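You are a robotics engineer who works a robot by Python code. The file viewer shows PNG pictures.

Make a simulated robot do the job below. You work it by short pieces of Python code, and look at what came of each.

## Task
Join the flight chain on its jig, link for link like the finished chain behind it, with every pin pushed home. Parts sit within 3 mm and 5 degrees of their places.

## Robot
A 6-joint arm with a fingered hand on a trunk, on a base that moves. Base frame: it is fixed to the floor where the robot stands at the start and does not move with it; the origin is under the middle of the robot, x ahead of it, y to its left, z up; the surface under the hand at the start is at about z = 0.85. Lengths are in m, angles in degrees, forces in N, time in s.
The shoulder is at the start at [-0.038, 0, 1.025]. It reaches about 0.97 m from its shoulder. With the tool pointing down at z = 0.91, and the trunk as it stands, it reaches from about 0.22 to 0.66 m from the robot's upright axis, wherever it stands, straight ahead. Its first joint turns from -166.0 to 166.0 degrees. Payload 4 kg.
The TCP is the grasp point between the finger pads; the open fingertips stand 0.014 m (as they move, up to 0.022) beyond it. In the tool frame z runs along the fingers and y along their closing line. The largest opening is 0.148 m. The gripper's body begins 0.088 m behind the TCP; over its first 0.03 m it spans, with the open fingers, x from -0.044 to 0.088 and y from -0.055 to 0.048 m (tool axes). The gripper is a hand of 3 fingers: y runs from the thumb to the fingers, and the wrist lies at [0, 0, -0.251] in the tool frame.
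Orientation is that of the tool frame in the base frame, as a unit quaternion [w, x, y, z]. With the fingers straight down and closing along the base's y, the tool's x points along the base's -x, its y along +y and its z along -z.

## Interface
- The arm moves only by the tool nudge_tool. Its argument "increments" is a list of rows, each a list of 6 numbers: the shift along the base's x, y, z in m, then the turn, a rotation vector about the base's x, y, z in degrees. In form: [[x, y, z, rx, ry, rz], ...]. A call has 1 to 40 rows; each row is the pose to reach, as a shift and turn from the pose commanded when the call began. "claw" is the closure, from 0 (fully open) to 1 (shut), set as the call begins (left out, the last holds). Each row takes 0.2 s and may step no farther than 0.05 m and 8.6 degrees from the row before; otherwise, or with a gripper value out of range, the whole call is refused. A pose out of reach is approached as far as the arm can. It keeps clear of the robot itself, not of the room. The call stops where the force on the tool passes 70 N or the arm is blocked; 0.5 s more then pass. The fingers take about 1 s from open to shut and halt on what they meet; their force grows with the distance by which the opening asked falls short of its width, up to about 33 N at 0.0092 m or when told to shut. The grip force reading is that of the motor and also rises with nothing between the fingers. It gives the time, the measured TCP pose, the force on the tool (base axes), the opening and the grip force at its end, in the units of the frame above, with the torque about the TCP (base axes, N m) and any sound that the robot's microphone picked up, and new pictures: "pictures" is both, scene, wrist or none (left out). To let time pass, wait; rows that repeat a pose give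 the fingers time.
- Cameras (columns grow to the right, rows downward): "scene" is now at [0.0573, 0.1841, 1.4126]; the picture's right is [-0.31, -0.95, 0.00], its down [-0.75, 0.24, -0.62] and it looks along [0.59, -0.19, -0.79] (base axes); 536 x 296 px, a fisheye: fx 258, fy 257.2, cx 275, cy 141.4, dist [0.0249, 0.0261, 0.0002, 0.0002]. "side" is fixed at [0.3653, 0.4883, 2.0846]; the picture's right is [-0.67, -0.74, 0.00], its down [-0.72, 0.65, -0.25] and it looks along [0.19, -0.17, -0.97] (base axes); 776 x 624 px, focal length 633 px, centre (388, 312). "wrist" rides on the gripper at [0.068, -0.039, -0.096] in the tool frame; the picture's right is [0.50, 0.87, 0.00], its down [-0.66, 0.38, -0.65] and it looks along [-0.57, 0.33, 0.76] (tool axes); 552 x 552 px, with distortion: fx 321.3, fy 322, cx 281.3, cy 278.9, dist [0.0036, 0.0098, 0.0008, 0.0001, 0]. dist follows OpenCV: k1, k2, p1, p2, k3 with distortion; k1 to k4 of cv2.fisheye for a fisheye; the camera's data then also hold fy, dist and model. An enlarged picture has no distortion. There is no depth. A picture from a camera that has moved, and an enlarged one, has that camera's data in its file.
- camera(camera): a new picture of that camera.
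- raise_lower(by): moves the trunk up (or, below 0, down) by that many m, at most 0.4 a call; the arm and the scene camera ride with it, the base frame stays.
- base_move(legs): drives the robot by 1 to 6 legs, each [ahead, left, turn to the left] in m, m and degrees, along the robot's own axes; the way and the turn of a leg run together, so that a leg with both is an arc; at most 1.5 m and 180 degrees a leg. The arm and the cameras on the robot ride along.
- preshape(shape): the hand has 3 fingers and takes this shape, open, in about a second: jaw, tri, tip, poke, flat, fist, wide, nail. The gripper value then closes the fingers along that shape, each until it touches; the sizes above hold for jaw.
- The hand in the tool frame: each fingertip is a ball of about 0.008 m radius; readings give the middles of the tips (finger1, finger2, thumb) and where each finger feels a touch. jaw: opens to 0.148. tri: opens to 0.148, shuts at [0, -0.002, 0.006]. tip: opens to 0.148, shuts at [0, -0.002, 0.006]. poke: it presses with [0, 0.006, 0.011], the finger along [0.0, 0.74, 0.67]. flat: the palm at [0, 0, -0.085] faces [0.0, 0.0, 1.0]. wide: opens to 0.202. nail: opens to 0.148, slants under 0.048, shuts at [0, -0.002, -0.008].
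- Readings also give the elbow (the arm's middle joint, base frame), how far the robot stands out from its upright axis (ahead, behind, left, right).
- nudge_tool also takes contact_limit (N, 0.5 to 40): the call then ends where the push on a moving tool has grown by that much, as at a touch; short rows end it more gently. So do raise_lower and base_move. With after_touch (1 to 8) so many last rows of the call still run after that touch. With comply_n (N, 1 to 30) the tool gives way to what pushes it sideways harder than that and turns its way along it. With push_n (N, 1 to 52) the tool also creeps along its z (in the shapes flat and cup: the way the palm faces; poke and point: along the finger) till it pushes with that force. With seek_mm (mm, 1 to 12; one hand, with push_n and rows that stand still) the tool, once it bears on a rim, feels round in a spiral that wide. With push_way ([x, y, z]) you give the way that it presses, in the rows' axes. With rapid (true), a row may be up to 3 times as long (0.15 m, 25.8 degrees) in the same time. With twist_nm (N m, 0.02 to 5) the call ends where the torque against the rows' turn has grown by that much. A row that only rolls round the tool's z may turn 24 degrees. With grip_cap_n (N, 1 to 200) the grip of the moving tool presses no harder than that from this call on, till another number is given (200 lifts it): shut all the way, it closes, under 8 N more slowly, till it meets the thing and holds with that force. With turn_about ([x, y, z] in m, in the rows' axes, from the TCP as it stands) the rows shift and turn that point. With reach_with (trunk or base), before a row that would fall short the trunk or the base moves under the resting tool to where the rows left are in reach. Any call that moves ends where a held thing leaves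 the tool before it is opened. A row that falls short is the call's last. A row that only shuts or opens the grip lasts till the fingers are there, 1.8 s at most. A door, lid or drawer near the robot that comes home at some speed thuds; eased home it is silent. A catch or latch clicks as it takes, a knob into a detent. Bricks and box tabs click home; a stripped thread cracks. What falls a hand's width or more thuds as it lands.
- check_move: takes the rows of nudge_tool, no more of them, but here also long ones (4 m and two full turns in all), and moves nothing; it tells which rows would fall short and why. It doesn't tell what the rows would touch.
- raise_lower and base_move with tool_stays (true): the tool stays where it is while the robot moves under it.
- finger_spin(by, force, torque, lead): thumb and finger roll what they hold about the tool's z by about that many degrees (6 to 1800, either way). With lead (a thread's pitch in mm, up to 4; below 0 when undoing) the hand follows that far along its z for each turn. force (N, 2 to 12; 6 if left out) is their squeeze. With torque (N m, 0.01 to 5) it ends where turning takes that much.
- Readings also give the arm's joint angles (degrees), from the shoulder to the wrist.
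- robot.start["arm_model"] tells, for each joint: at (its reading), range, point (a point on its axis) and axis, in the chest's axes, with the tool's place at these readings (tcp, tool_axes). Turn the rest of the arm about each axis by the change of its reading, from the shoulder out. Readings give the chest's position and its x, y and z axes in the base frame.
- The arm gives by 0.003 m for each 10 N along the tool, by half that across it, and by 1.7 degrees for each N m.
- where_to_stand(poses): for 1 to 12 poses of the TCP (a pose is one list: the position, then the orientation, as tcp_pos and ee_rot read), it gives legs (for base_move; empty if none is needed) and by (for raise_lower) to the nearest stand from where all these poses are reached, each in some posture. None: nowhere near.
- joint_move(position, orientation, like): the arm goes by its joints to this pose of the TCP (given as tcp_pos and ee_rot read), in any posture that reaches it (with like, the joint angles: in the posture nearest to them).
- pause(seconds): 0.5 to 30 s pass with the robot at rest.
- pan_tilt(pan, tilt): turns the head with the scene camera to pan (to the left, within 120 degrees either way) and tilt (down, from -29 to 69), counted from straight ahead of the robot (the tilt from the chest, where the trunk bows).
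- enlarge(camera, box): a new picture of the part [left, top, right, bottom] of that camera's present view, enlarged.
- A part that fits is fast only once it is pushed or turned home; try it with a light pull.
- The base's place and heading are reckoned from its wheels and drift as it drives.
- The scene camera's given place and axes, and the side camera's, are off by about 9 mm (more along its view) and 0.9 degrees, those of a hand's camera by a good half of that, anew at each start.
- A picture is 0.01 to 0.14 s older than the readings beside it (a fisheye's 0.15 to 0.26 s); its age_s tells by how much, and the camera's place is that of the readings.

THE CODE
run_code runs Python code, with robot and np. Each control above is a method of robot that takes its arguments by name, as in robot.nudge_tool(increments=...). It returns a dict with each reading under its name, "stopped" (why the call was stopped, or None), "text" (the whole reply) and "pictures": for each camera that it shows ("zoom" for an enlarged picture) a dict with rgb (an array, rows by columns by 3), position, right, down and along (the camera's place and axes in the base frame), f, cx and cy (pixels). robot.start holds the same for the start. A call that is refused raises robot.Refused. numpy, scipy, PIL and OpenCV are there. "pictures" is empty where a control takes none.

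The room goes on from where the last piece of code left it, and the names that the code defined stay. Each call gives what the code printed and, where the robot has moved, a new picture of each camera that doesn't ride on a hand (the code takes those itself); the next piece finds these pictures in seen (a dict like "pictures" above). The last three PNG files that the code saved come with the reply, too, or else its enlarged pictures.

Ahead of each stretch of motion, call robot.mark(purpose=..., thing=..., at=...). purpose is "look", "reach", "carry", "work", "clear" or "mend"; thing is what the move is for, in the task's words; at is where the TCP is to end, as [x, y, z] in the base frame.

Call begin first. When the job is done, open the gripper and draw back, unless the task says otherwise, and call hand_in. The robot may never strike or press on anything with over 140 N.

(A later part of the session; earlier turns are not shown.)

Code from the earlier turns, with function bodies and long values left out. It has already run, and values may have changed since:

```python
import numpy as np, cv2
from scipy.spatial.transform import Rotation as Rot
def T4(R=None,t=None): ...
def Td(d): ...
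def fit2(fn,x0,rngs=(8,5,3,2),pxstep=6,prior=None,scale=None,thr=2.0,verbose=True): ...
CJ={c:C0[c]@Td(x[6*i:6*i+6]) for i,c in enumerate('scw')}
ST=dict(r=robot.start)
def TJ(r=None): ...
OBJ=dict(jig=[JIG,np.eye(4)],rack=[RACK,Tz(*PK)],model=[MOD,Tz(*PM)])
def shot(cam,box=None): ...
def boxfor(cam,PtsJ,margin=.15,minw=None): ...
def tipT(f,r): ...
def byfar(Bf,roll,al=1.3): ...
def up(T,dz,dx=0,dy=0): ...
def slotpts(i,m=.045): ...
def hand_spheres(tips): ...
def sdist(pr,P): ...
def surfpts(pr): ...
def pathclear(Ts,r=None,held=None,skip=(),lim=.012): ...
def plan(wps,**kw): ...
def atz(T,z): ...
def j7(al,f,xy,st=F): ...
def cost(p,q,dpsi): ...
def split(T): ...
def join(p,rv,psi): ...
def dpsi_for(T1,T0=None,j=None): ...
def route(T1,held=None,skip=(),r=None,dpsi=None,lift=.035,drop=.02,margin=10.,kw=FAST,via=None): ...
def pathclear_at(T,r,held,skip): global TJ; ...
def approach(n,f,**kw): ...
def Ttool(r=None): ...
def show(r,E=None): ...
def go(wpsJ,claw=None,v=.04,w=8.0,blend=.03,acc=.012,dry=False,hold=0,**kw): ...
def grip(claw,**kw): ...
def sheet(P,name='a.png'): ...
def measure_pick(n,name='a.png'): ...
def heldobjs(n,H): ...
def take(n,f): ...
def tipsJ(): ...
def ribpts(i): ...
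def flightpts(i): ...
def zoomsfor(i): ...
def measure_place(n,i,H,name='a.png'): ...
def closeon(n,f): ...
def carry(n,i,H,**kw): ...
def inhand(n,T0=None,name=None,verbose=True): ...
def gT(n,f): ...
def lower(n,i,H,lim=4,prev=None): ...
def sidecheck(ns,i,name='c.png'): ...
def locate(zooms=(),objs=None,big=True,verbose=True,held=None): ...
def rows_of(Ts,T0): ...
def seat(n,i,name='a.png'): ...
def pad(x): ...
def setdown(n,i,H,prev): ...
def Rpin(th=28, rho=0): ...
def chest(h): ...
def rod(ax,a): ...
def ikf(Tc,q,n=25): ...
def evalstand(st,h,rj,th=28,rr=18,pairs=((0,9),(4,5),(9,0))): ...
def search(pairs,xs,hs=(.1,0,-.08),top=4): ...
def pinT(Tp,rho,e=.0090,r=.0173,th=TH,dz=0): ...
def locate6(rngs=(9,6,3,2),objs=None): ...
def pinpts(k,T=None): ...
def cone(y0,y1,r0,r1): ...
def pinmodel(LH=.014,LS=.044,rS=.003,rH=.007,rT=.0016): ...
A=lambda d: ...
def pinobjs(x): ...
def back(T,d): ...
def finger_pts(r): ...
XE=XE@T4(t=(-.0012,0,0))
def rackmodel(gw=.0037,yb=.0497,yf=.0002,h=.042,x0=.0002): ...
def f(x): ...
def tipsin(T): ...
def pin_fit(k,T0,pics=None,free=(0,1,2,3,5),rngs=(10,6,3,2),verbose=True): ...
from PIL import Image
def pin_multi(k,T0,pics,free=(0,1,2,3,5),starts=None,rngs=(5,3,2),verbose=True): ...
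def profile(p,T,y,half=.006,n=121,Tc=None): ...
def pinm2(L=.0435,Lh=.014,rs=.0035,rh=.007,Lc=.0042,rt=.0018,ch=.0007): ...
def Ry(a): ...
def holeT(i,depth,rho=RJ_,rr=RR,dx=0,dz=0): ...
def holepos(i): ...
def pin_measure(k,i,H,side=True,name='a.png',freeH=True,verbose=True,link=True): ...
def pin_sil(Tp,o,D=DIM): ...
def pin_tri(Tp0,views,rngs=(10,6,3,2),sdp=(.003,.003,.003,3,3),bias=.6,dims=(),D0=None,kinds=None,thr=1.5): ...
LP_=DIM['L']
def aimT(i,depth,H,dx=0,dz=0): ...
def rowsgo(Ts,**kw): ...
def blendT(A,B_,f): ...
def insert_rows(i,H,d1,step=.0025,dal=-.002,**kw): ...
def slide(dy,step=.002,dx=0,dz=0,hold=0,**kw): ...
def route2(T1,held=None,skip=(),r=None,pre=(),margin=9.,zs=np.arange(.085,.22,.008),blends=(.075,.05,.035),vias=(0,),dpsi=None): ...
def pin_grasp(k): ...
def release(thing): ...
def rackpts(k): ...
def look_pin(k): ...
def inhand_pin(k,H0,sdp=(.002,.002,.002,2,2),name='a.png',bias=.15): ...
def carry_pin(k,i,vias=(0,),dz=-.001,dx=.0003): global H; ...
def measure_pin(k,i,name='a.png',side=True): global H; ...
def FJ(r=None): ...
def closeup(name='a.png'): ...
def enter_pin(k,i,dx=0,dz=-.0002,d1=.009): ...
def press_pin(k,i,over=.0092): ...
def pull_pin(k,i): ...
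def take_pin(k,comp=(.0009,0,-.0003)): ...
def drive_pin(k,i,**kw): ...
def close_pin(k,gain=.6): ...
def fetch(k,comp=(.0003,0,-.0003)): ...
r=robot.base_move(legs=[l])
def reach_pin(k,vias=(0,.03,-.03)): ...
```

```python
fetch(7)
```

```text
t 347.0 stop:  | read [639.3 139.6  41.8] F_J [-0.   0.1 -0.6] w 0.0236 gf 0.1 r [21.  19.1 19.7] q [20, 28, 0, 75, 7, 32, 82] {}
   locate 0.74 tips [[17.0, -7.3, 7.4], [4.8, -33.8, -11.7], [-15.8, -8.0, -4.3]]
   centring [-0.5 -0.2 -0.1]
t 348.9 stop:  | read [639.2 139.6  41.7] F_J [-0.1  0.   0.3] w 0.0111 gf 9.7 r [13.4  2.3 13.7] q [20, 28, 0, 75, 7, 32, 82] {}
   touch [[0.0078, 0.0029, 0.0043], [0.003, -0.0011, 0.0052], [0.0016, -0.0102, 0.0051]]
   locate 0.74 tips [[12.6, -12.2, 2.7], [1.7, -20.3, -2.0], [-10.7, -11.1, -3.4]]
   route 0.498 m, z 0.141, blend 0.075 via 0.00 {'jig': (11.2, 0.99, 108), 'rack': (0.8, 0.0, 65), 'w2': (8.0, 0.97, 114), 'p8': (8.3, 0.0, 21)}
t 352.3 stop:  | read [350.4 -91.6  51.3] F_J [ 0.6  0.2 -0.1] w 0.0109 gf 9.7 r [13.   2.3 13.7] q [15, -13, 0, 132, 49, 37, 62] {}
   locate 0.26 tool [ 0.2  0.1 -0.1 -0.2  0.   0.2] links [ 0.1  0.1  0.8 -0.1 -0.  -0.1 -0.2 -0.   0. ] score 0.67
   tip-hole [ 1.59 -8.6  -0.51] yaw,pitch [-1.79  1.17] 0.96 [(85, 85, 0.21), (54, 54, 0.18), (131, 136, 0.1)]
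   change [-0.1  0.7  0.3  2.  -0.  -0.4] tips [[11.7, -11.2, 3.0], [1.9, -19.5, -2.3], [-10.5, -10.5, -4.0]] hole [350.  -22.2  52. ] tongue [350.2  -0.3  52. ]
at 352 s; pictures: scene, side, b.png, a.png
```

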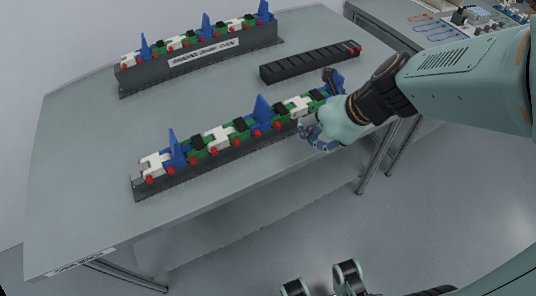

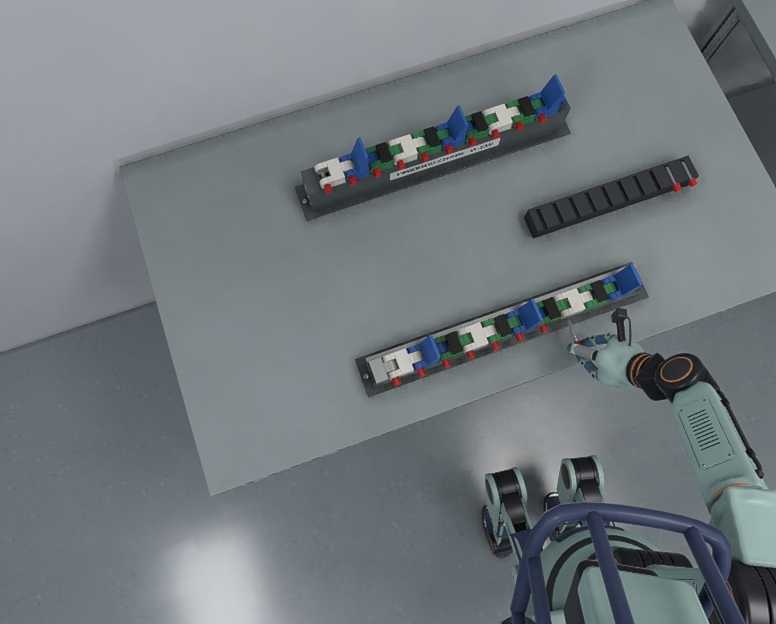

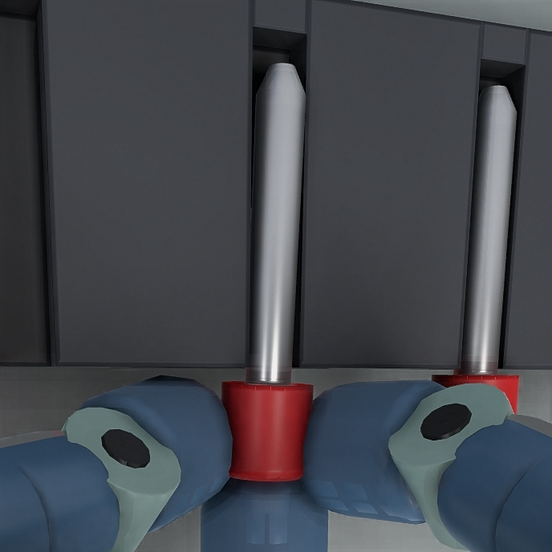

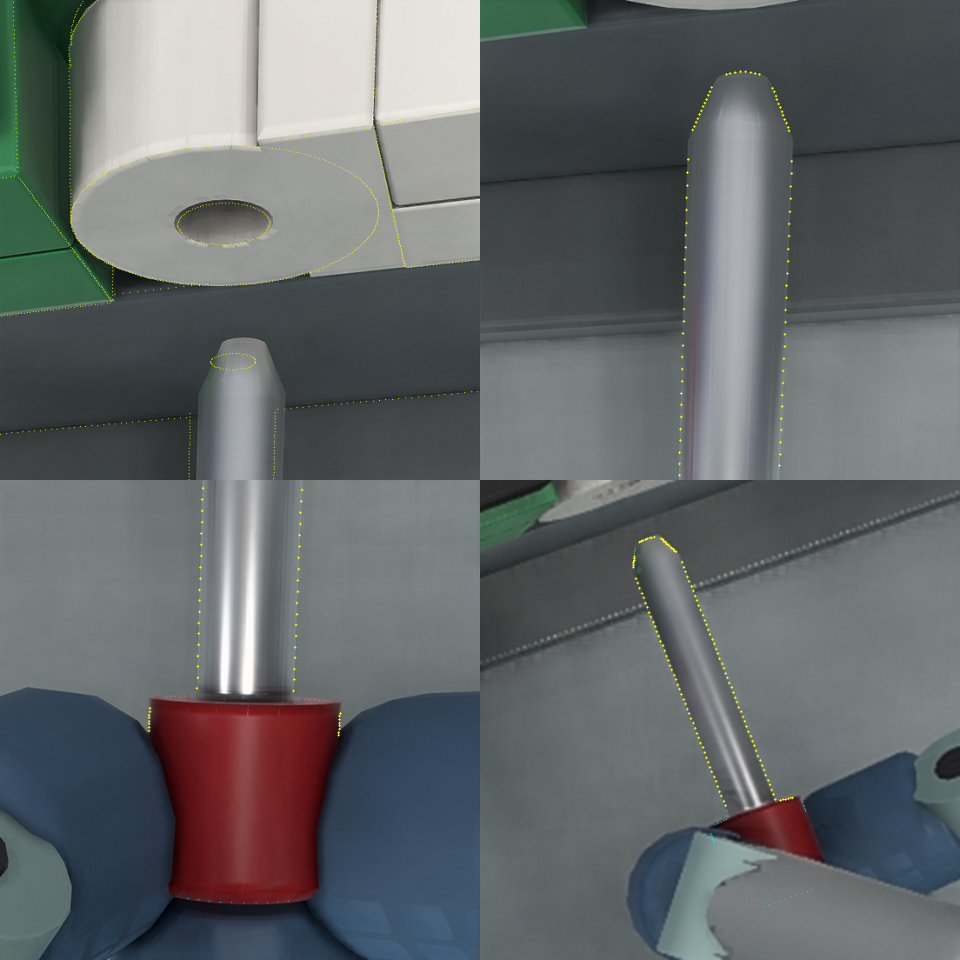

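```python
drive_pin(7,7,dx=.0002)
```

```text
t 354.2 stop:  | read [352.  -74.   53.1] F_J [-0.5 -0.5  0.9] w 0.0108 gf 10.2 r [13.9  2.5 13.7] q [14, -10, 0, 128, 46, 38, 65] {}
t 358.1 stop:  | read [350.4 -37.8  54. ] F_J [ -0.8 -17.2  -0.1] w 0.0113 gf 13.8 r [13.3  4.2 12.9] q [11, -5, 0, 122, 43, 38, 70] {'heard': 'snap'}
   !! reading differs from the aim [351.1 -31.8  52.5]
t 359.7 stop:  | read [351.4 -41.5  54.5] F_J [ 0.9  3.6 -0.9] w 0.0107 gf 14.1 r [13.4  1.6 13.7] q [12, -6, 0, 123, 44, 37, 68] {}
at 360 s; pictures: scene, side, b.png, a.png
```

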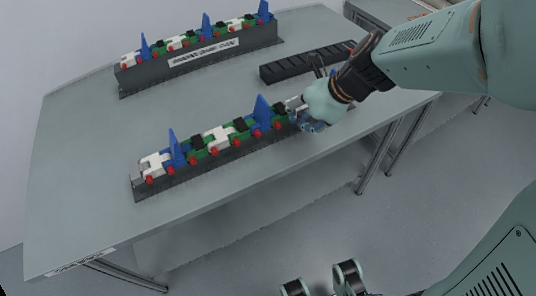

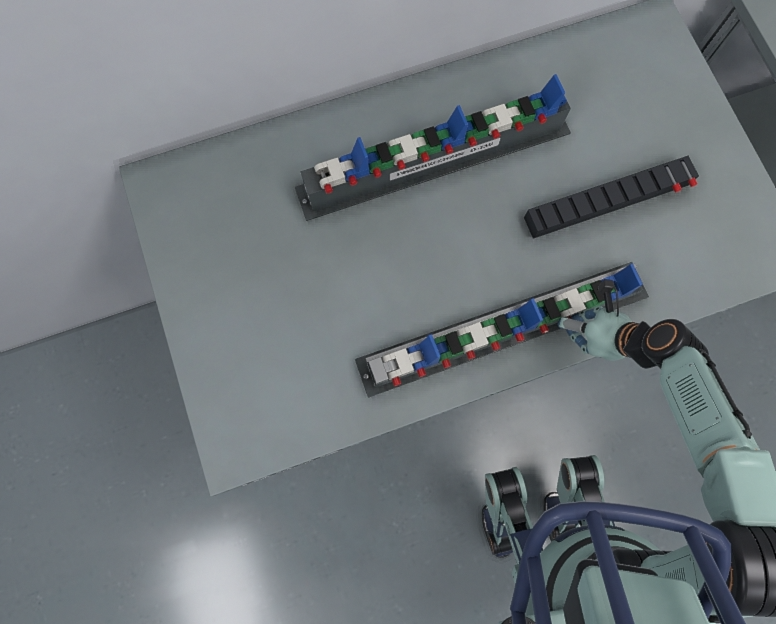

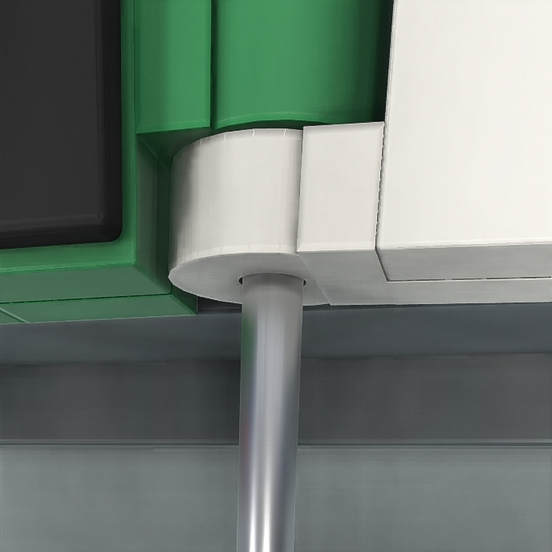

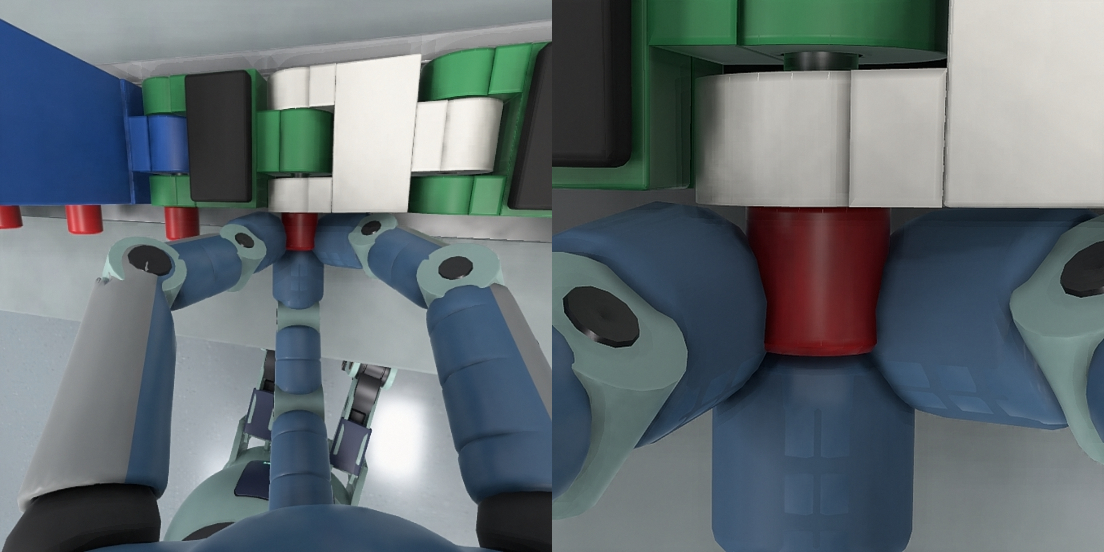

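```python
release('pin 8, seated')
reach_pin(8); look_pin(8)
```

```text
t 361.6 stop:  | read [351.8 -51.7  58.3] F_J [-0.5 -0.2  0.2] w 0.024 gf 0.1 r [20.6 19.5 19.7] q [12, -8, 0, 124, 44, 38, 68] {}
   route 0.485 m, z 0.149, blend 0.075 via 0.00 {'g1': (10.2, 0.0, 19), 'w2': (10.0, 0.0, 21), 'b2': (9.8, 0.45, 43), 'g4': (10.6, 0.0, 65)}
t 364.8 stop:  | read [670.6 128.5  65.2] F_J [-0.2 -0.2  0.5] w 0.0243 gf 0.1 r [20.1 19.5 19.7] q [24, 28, 0, 71, 11, 37, 76] {}
   starts [(0.768, [0.6, 1.7, 0.9]), (0.754, [0.6, 1.7, 0.9]), (0.618, [1.9, 1.9, 0.4]), (0.609, [1.8, 1.9, 0.4]), (0.566, [-0.2, 1.8, 0.5]), (0.506, [0.5, -2.6, 1.2])]
   located: shift [0.81 1.68 0.69] score 0.72 [(394, 427, 0.35), (633, 741, 0.36)]
   pin [-0.01 -0.13  0.  ] [(154, 164, 0.24)] score 0.67 tips [[10.0, -20.1, 30.4], [-2.8, -45.8, 12.2], [-23.3, -19.9, 20.2]]
at 365 s; pictures: scene, side, a.png
```

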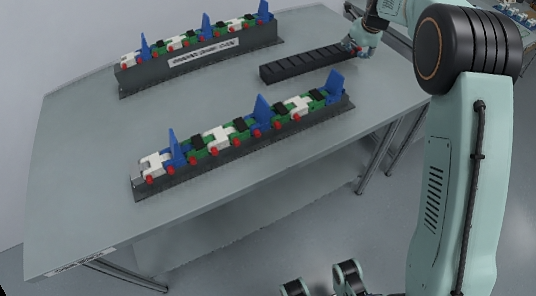

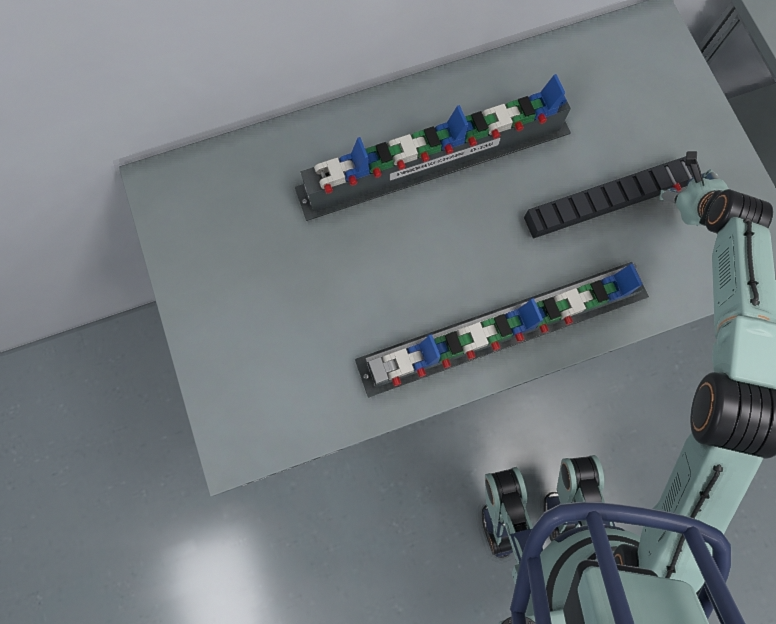

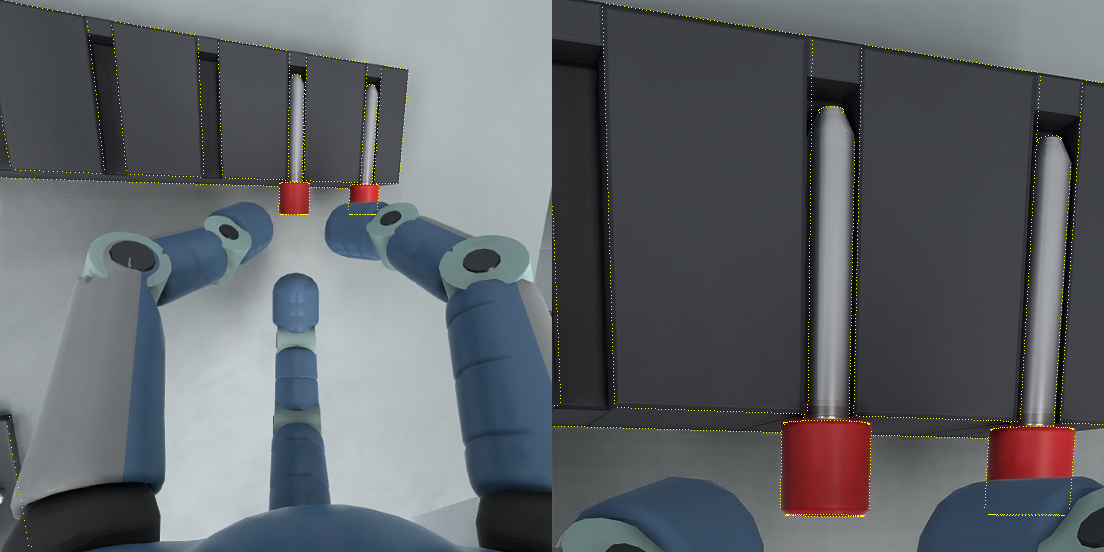

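```python
fetch(8,comp=(0,0,-.0003))
```

```text
t 366.4 stop:  | read [675.7 138.5  40.4] F_J [-0.2  0.   0.1] w 0.0243 gf 0.1 r [20.1 19.5 19.7] q [24, 31, 0, 69, 10, 36, 78] {}
   locate 0.73 tips [[16.3, -9.3, 6.1], [3.3, -34.9, -12.0], [-17.1, -8.8, -4.1]]
   centring [0.7 0.  0.1]
t 368.1 stop:  | read [675.2 138.5  40.3] F_J [-0.6  0.5  0.1] w 0.0087 gf 9.5 r [15.   2.7 12.6] q [24, 31, 0, 69, 10, 36, 78] {}
   touch [[0.0086, 0.0044, 0.0063], [0.0023, -0.0016, 0.0051], [0.0033, -0.0088, 0.0056]]
   locate 0.73 tips [[12.5, -12.4, 3.4], [0.1, -20.9, -3.0], [-10.6, -11.2, -4.4]]
   grip not as expected
at 368 s; pictures: scene, side, b.png
```

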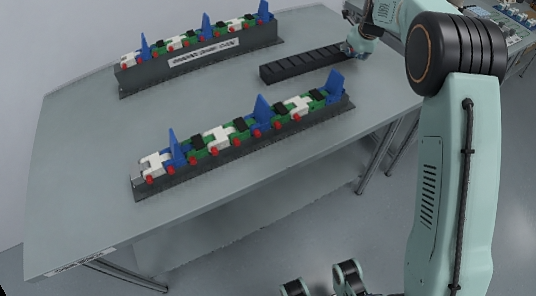

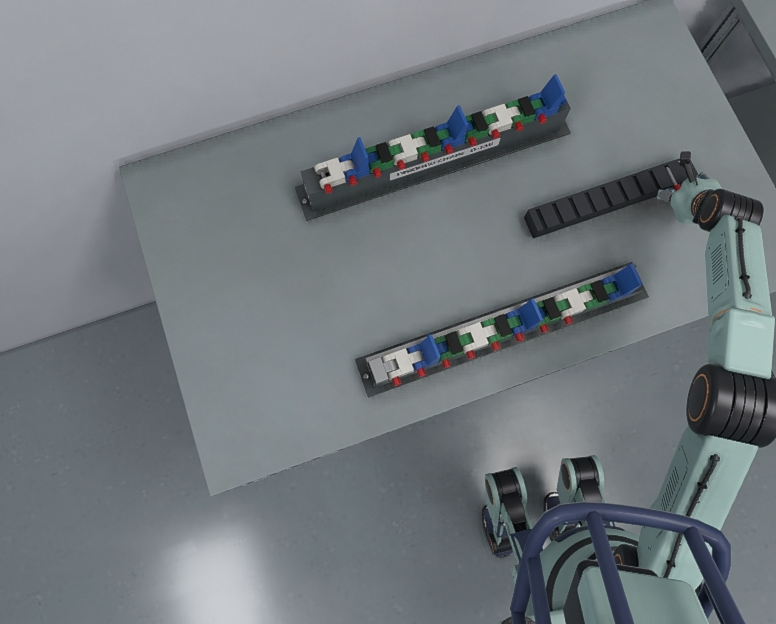

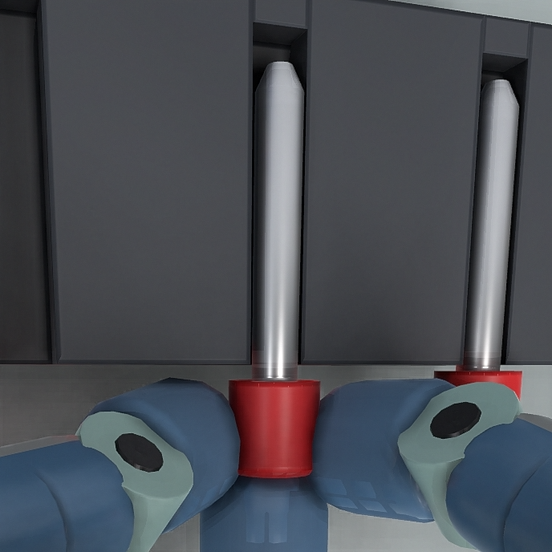

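```python
carry_pin(8,8,vias=(0,-.03,.03),dz=-.0005,dx=-.0005); measure_pin(8,8)
```

```text
route 0.487 m, z 0.141, blend 0.075 via 0.00 {'jig': (11.6, 0.98, 108), 'rack': (0.8, 0.0, 65), 'g1': (8.0, 0.97, 110), 'p9': (7.7, 0.0, 21)}
t 371.4 stop:  | read [399.9 -93.3  52. ] F_J [-0.6 -0.2  0.1] w 0.0095 gf 9.7 r [13.9  1.8 12.6] q [24, -9, 0, 128, 50, 43, 55] {}
   locate 0.28 tool [ 0.4  0.  -0.1 -0.1  0.1  0.2] links [-0.1 -0.1  1.9 -0.  -0.  -0.  -1.  -0.1  0.2] score 0.69
   tip-hole [ 0.01 -9.54 -0.18] yaw,pitch [0.18 0.5 ] 0.94 [(84, 85, 0.17), (52, 54, 0.12), (132, 135, 0.06)]
   change [-0.1  0.7 -0.2  0.4  0.   0.4] tips [[11.1, -11.3, 2.7], [0.1, -19.7, -1.7], [-10.6, -10.3, -4.8]] hole [400.3 -22.2  52. ] tongue [400.1   0.3  52. ]
at 371 s; pictures: scene, side, a.png
```

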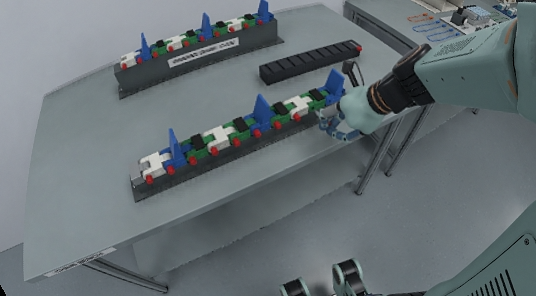

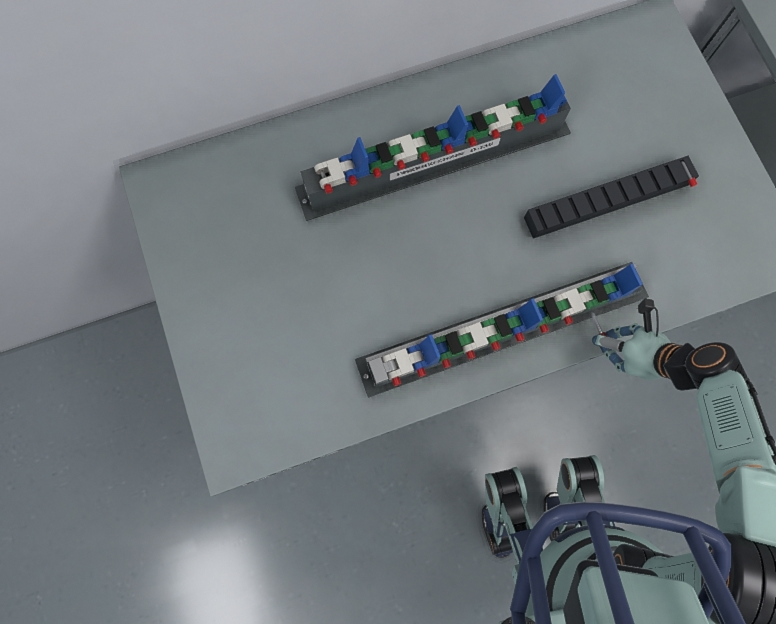

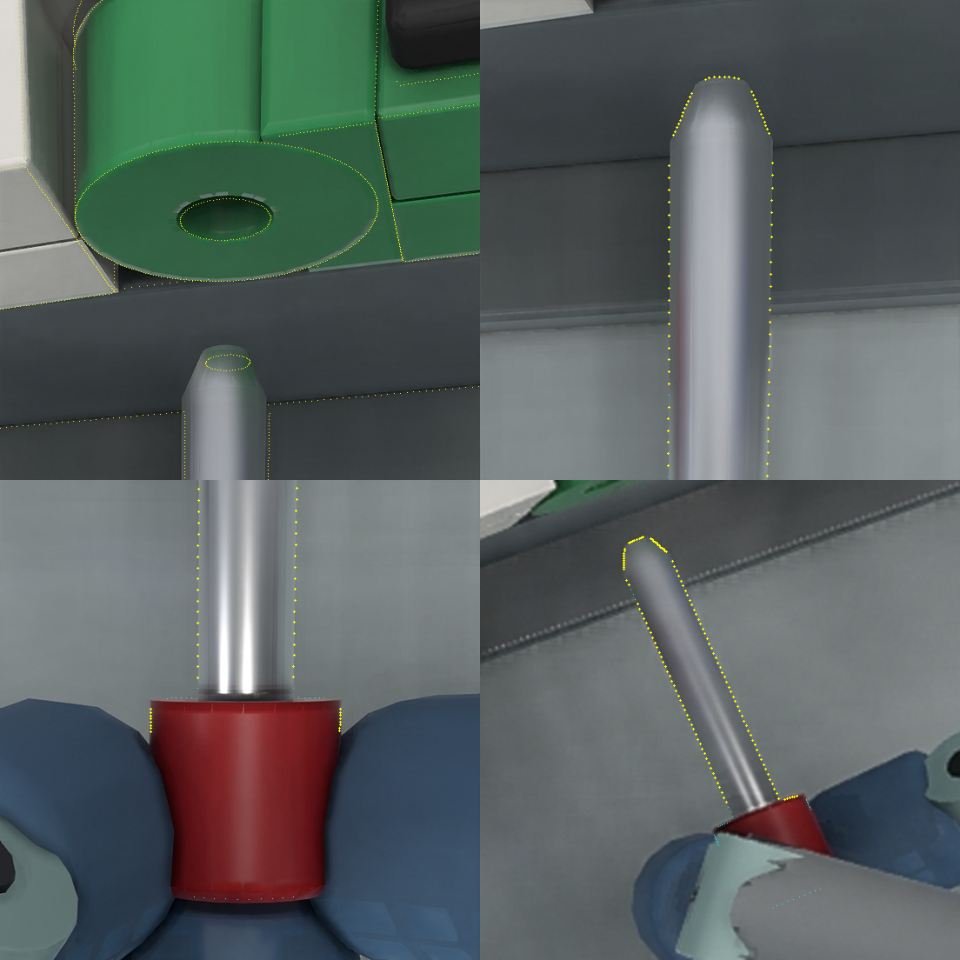

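```python
drive_pin(8,8,dx=0)
```

```text
t 373.7 stop:  | read [399.7 -72.7  54.1] F_J [ 0.1 -1.  -0.1] w 0.0095 gf 10.1 r [13.9  2.9 12.6] q [22, -7, 0, 125, 48, 43, 58] {}
t 377.6 stop:  | read [398.6 -36.9  54.8] F_J [ -2.5 -20.3   0.4] w 0.0094 gf 14.5 r [15.7  3.7 10.8] q [18, -2, 0, 119, 46, 42, 64] {'heard': 'snap'}
t 379.5 stop:  | read [399.4 -44.6  55.3] F_J [-1.4 -2.3 -0. ] w 0.0004 gf 13.6 r [6.5 6.3 6.7] q [19, -4, 0, 121, 47, 42, 62] {}
at 379 s; pictures: scene, side, b.png, a.png
```

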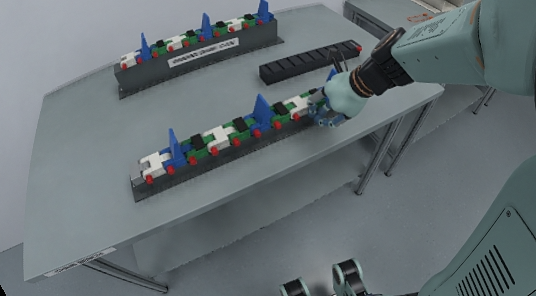

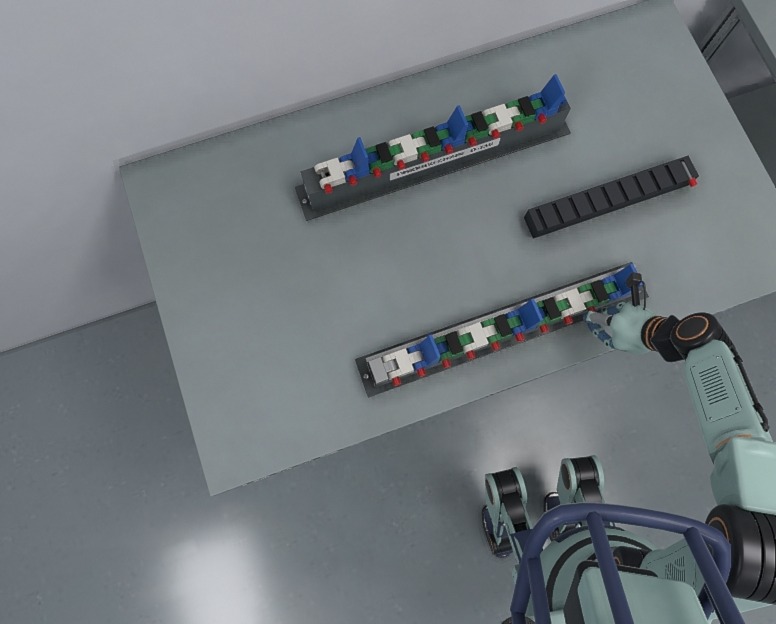

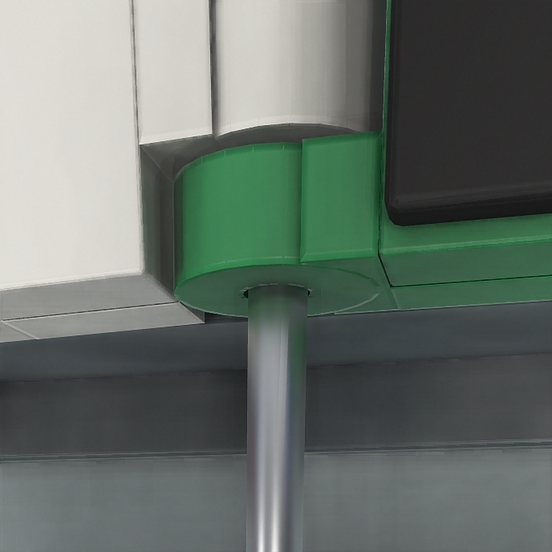

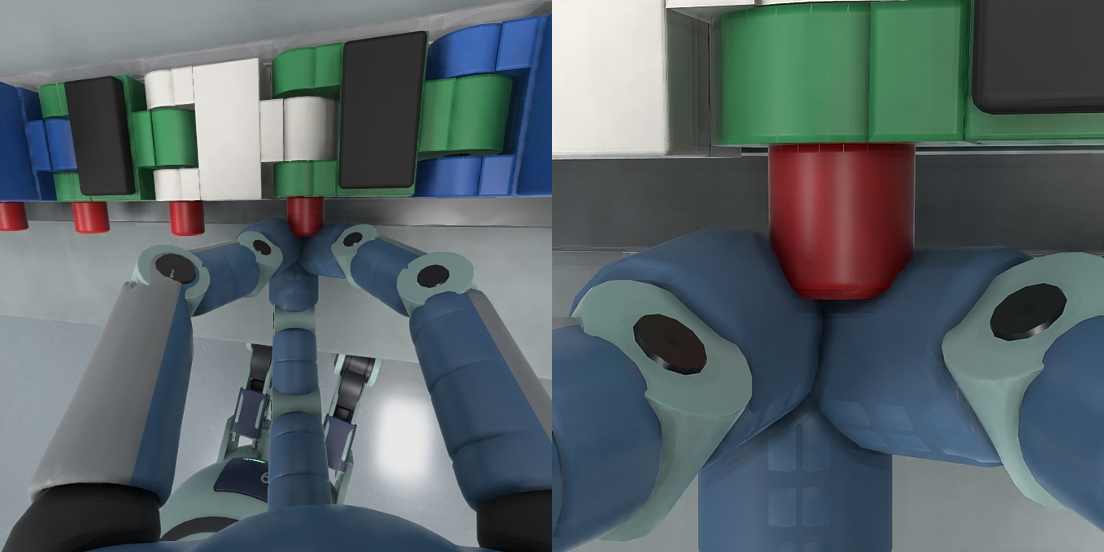

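```python
def pull_pin(k,i):
    f=min(-FJ()[1],16.); D=f*.00057+.0022; A=TJ(); ys=-D*np.array([.3,.58,.8,.93,1,1,1])
    r=rowsgo([T4(t=(0,y,0))@A for y in ys]); OBJ['p%d'%k][1]=T4(t=holepos(i)); closeup(); return r
release('pin 9, seated')
reach_pin(9); look_pin(9)
ps=shot('side',boxfor('side',[holepos(7)+[0,-.02,0],holepos(9)+[.05,.04,0]],.1)); Image.fromarray(ps['rgb']).save('b.png')
```

```text
t 381.4 stop:  | read [400.5 -54.5  59.1] F_J [ 0.4 -0.8  0.6] w 0.0247 gf 0.0 r [20.4 20.2 21.1] q [20, -5, 0, 122, 47, 42, 62] {}
   route 0.476 m, z 0.149, blend 0.075 via 0.00 {'b2': (9.8, 0.34, 43)}
t 384.7 stop:  | read [703.4 128.3  64.8] F_J [-0.6  0.3  0.5] w 0.0247 gf 0.0 r [20.4 20.2 21.1] q [27, 32, 0, 64, 13, 41, 73] {}
   starts [(0.748, [-0.9, 1.9, 0.6]), (0.745, [-1.0, 1.9, 0.6]), (0.669, [-0.8, 2.0, 0.5]), (0.626, [-0.6, 2.1, 0.1]), (0.62, [0.4, 2.1, 0.1]), (0.348, [0.0, -1.9, -0.9])]
   located: shift [-0.74  2.03  0.19] score 0.71 [(299, 331, 0.27), (457, 520, 0.36)]
   pin [ 0.1  -0.12  0.  ] [(142, 145, 0.24)] score 0.83 tips [[7.2, -17.8, 30.4], [-4.5, -46.3, 11.8], [-26.5, -19.6, 19.3]]
at 385 s; pictures: scene, side, a.png, b.png
```

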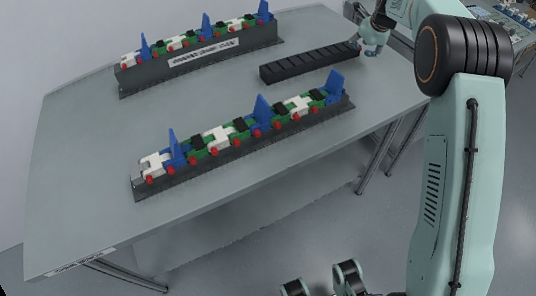

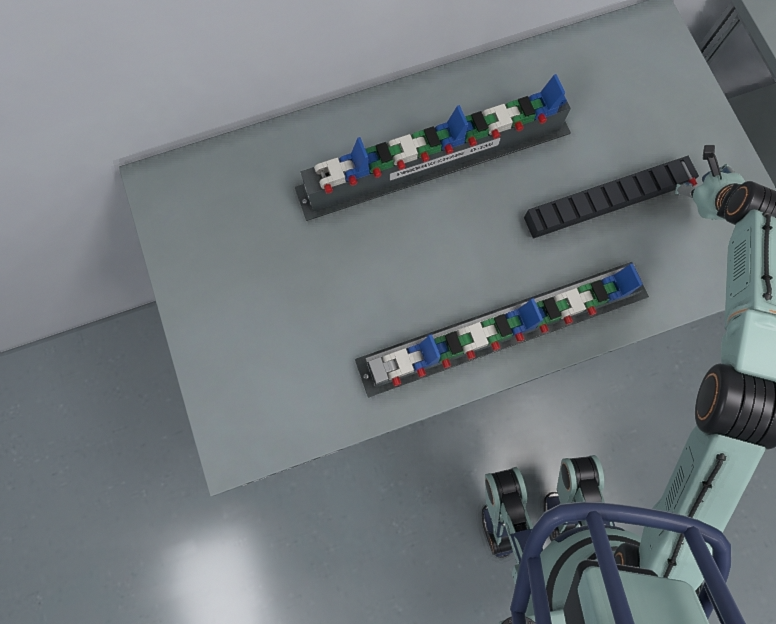

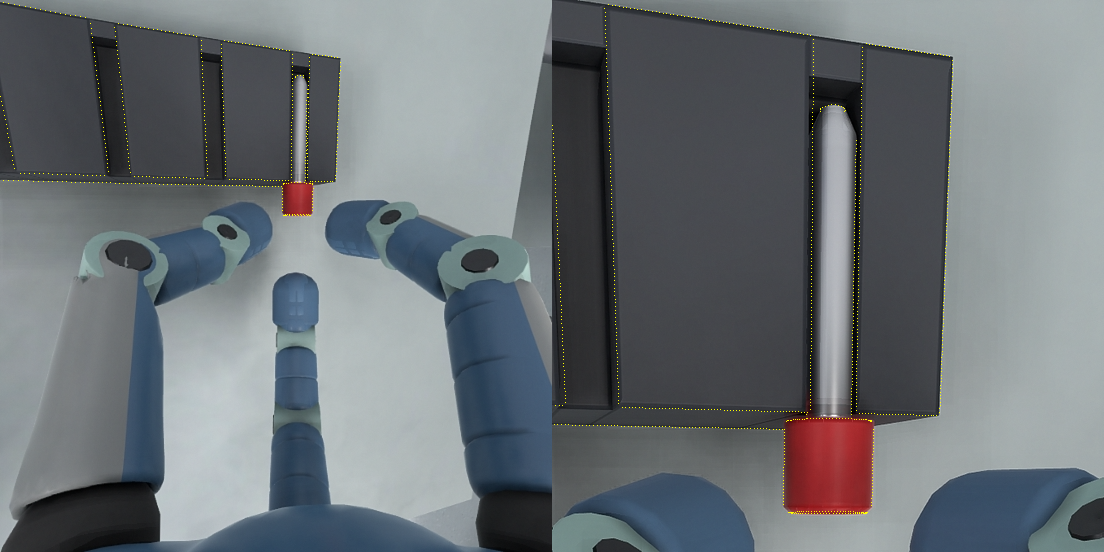

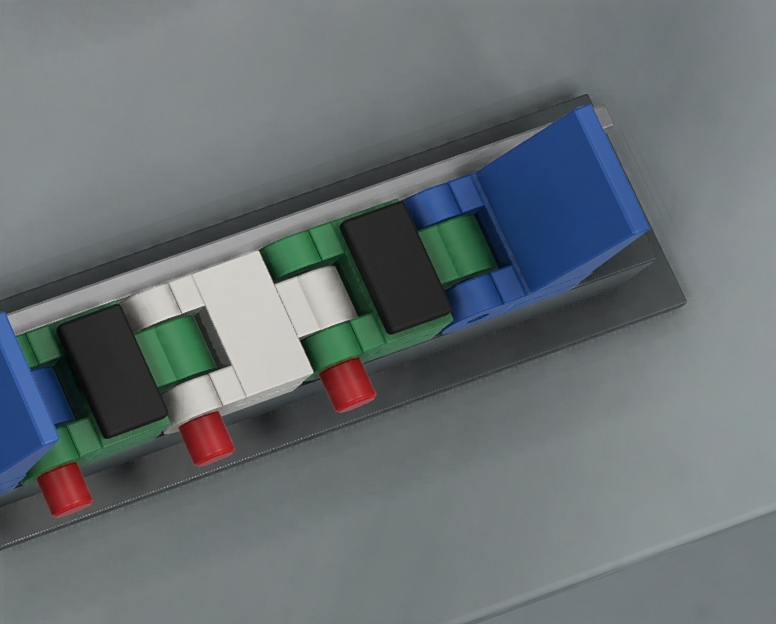

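```python
r=take_pin(9,comp=(.0003,0,-.0003))
if r['grasp_force']>8 and .008<r['grip_width']<.0135:
    carry_pin(9,9,vias=(0,-.03,.03),dz=-.0005,dx=-.0003); measure_pin(9,9)
```

```text
t 386.4 stop:  | read [711.9 139.8  40.5] F_J [ 0.8 -0.7  0. ] w 0.0247 gf 0.0 r [20.4 20.2 21.1] q [27, 35, 0, 61, 13, 40, 73] {}
   locate 0.78 tips [[16.4, -6.5, 5.9], [4.7, -35.0, -12.7], [-17.3, -8.3, -5.2]]
   centring [-0.7 -0.3  0.8]
t 388.3 stop:  | read [713.5 139.8  41.3] F_J [ 0.1 -0.4 -0.1] w 0.0022 gf 0.0 r [ 9.5  7.3 10.1] q [27, 35, 0, 61, 13, 40, 73] {}
t 388.8 stop:  | read [713.6 139.7  41.2] F_J [-0.2 -0.3  0.2] w 0.0 gf 5.8 r [7.6 7.3 7. ] q [27, 35, 0, 61, 13, 40, 73] {}
t 389.4 stop:  | read [713.6 139.7  41.3] F_J [-0.2 -0.4  0.2] w 0.0 gf 6.7 r [6.3 5.5 7. ] q [27, 35, 0, 61, 13, 40, 73] {}
t 389.9 stop:  | read [713.6 139.7  41.3] F_J [ 0.3 -0.1  0.1] w 0.0 gf 6.3 r [6.3 5.5 7. ] q [27, 35, 0, 61, 13, 40, 73] {}
Traceback (most recent call last):
  File "code158", line 1, in <module>
    r=take_pin(9,comp=(.0003,0,-.0003))
  File "code131", line 8, in take_pin
    r=close_pin(k); print('   touch',r['touch'])
                                     ~^^^^^^^^^
KeyError: 'touch'
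at 390 s; pictures: scene, side, 1118_zoom.png
```

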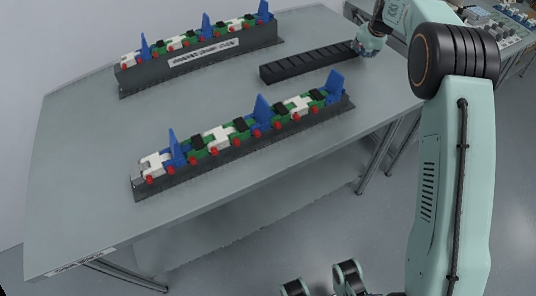

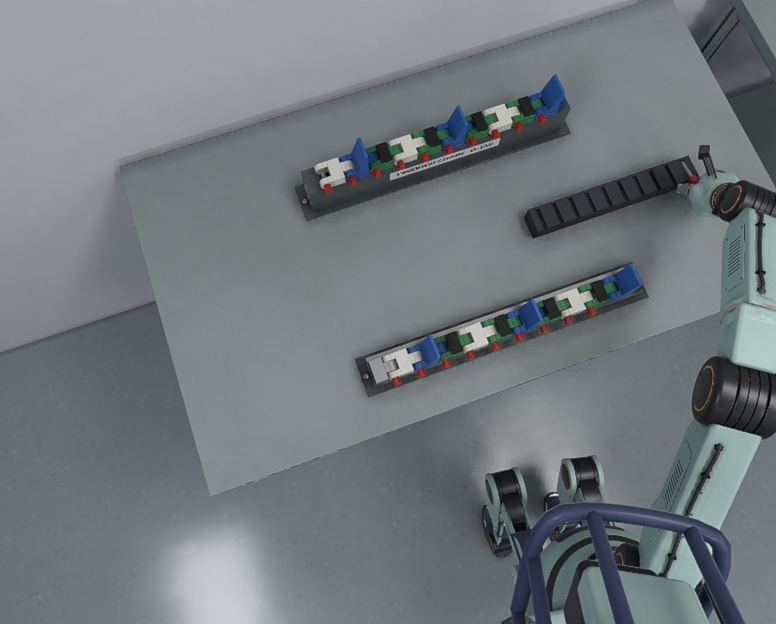

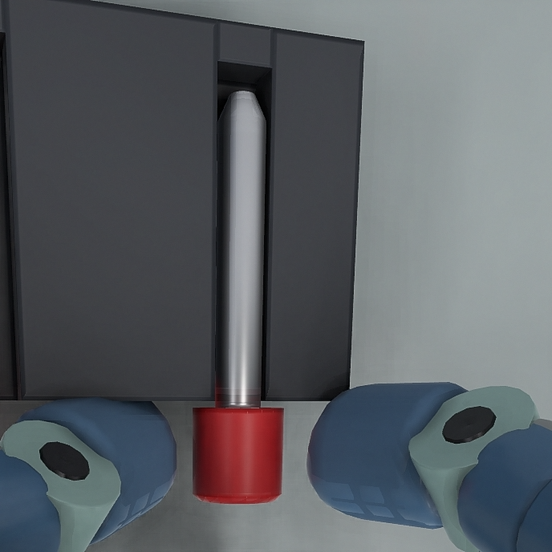

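```python
print(ST['r']['text'])
Image.fromarray(np.hstack([shot('wrist')['rgb'],shot('wrist',[192,60,412,280])['rgb']])).save('a.png')
pp=pinpts(9)
ps=shot('side',boxfor('side',pp,.3)); Image.fromarray(ps['rgb']).save('b.png')
pc=shot('scene',boxfor('scene',pp,.3,minw=49)); Image.fromarray(pc['rgb']).resize((1072,1072),Image.LANCZOS).save('c.png')
```

```text
t: 389.9
tcp_pos: [0.3908, -0.3636, 0.8913]
ee_rot: [0.13, 0.88, -0.38, 0.252]
ft_force: [-0.9, -0.8, 0.1]
mean force: [-0.21, -0.27, 0.14]
moment: [0.03, 0.0, -0.02]
grip_width: 0.0
grasp_force: 6.3
shape: jaw
fingertips: [[0.0054, 0.0032, 0.0061], [-0.0048, 0.0026, 0.0053], [0.0006, -0.007, 0.006]]
joint angles: [26.6, 35.3, 0.0, 61.4, 13.1, 39.6, 73.2]
elbow: [0.1278, 0.0331, 1.1702]
trunk travel left (down, up): [-0.094, 0.223]
robot x, y, heading: [-0.0274, 0.2586, -31.4]
stands out: [0.71, 0.317, 0.352, 0.346]
chest position: [-0.0764, 0.2888, 0.9487]
chest axes: [[0.8329, -0.5086, -0.2183], [0.5212, 0.8534, 0.0], [0.1863, -0.1138, 0.9759]]
head pan, tilt: [-18.1, 51.8]
stops so far: 1
at 390 s; pictures: a.png, b.png, c.png
```

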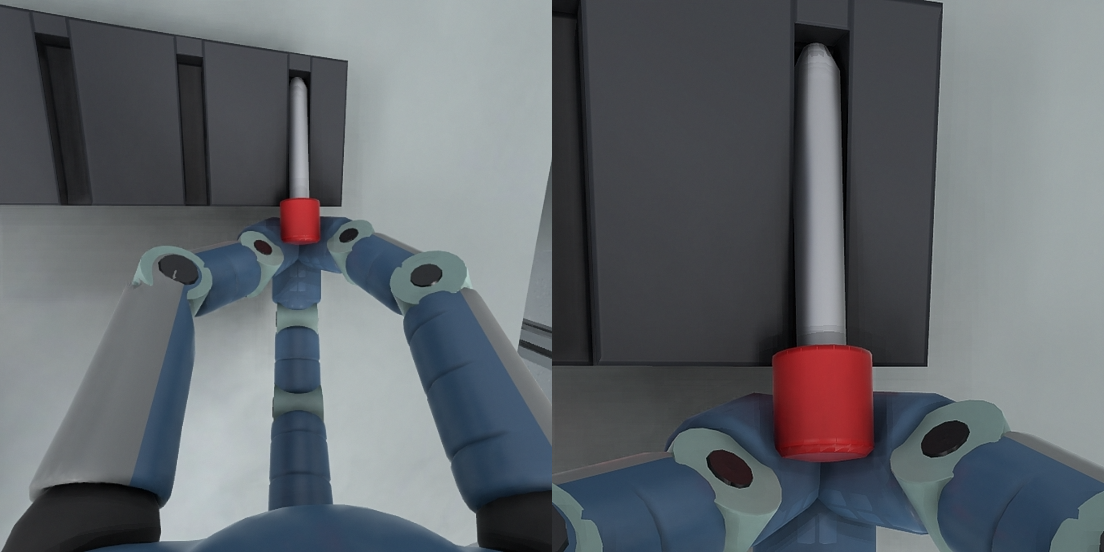

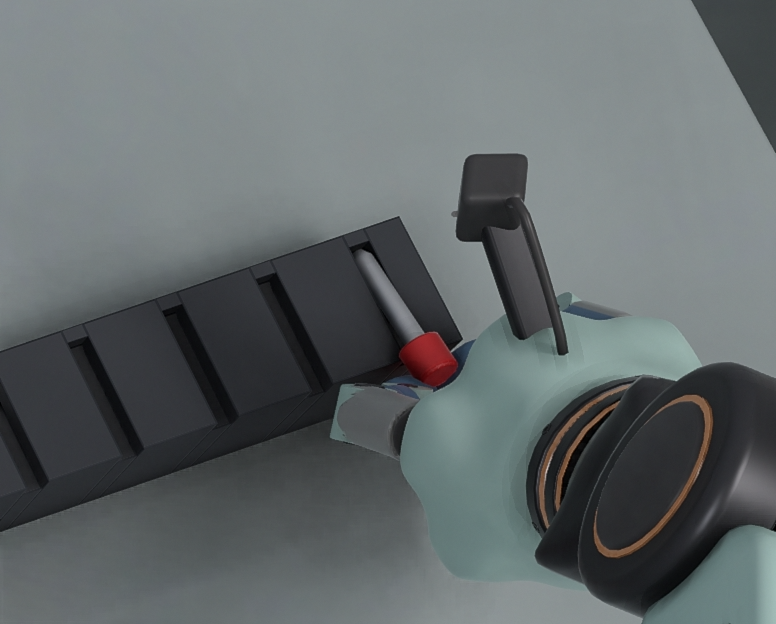

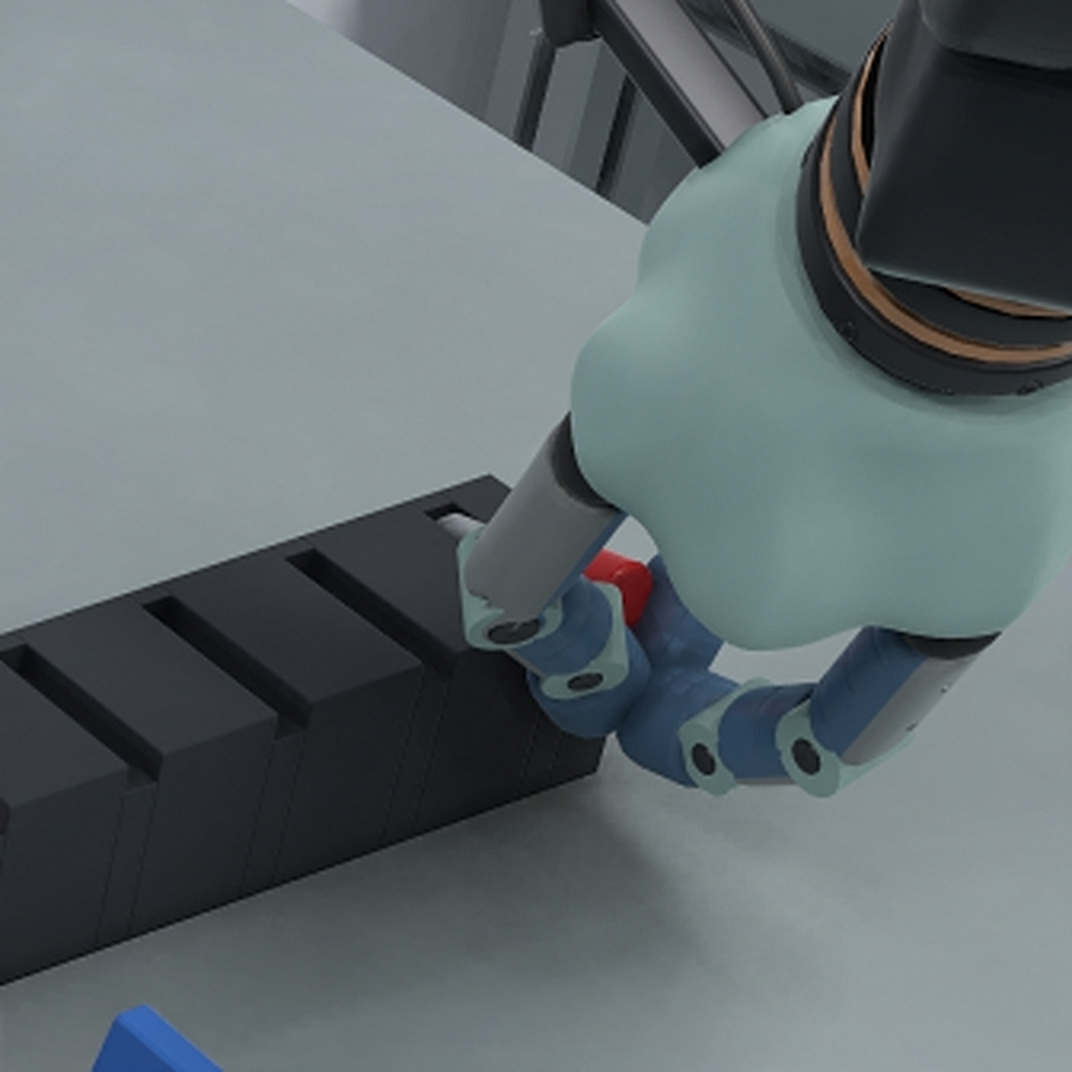

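```python
n='p9'; Trk=OBJ[n][1].copy()
P=locate([rackpts(9)],objs=[(o[0],o[1],kk!=n) for kk,o in OBJ.items()]); print((TJ()[:3,3]*1000).round(1))
ds=fit2(lambda d:[(ps,CJ['s']@Td(np.r_[d,0,0,0,0]),[(o[0],o[1],kk!=n) for kk,o in OBJ.items()])],np.zeros(2),rngs=(6,4,2),scale=[.001,.001],pxstep=4); print(ds*1000)
Tsd=CJ['s']@Td(np.r_[ds,0,0,0,0])
a=shot('wrist',[212,70,392,250]); a['kinds']=(0,1,2,3); ps['rs']=.5; ps['kinds']=(0,1,2,3,4)
res=[]
for pit in(-10,-14,-18):
  for yw in(-1,-3,-5,-7):
    for dy in(0,.0015):
        R=Rot.from_euler('xz',[pit,yw],degrees=True).as_matrix(); tip=Trk[:3,3]+[0,LP_+dy,0]
        T=pin_tri(T4(R,tip-R[:,1]*LP_),[(a,TJ()@XE),(ps,Tsd)],bias=.15,rngs=(8,5,3,2),sdp=(.005,.005,.005,6,6)); res.append((pin_tri.score,T,pin_tri.ims))
res.sort(key=lambda q:-q[0])
for q in res[:3]: T=q[1]; print('%.2f'%q[0],'head',(T[:3,3]*1000).round(1),'tip',((T[:3,3]+T[:3,1]*LP_)*1000).round(1),np.degrees([-T[0,1],T[2,1]]).round(1))
print('rack pose',(Trk[:3,3]*1000).round(1),'tips',(tipsJ()*1000).round(1))
Image.fromarray(np.hstack(res[0][2])).save('a.png')
```

```text
starts [(0.768, [0.3, -0.2, 0.1]), (0.753, [1.4, -0.2, 0.2]), (0.741, [0.4, -0.1, -0.0]), (0.721, [0.2, -0.2, 0.3]), (0.716, [0.2, -0.2, 0.4]), (0.583, [0.0, -1.1, 0.4])]
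   located: shift [ 0.36 -0.18  0.15] score 0.75 [(277, 297, 0.27), (324, 363, 0.29)]
[713.6 139.1  40.7]
fit [(430, 509, 0.29)] score 0.65
[ 0.2618 -0.4295]
0.84 head [710.7 161.5  48.9] tip [713.  203.4  38.7] [ -3.  -13.6]
0.84 head [710.7 161.5  48.9] tip [713.  203.4  38.7] [ -3.  -13.6]
0.84 head [710.7 161.5  48.9] tip [713.  203.4  38.7] [ -3.  -13.6]
rack pose [713.3 159.1  39.3] tips [[720.  144.7  38.7]
 [715.7 136.8  33.8]
 [709.2 145.5  35.7]]
at 390 s; pictures: a.png
```

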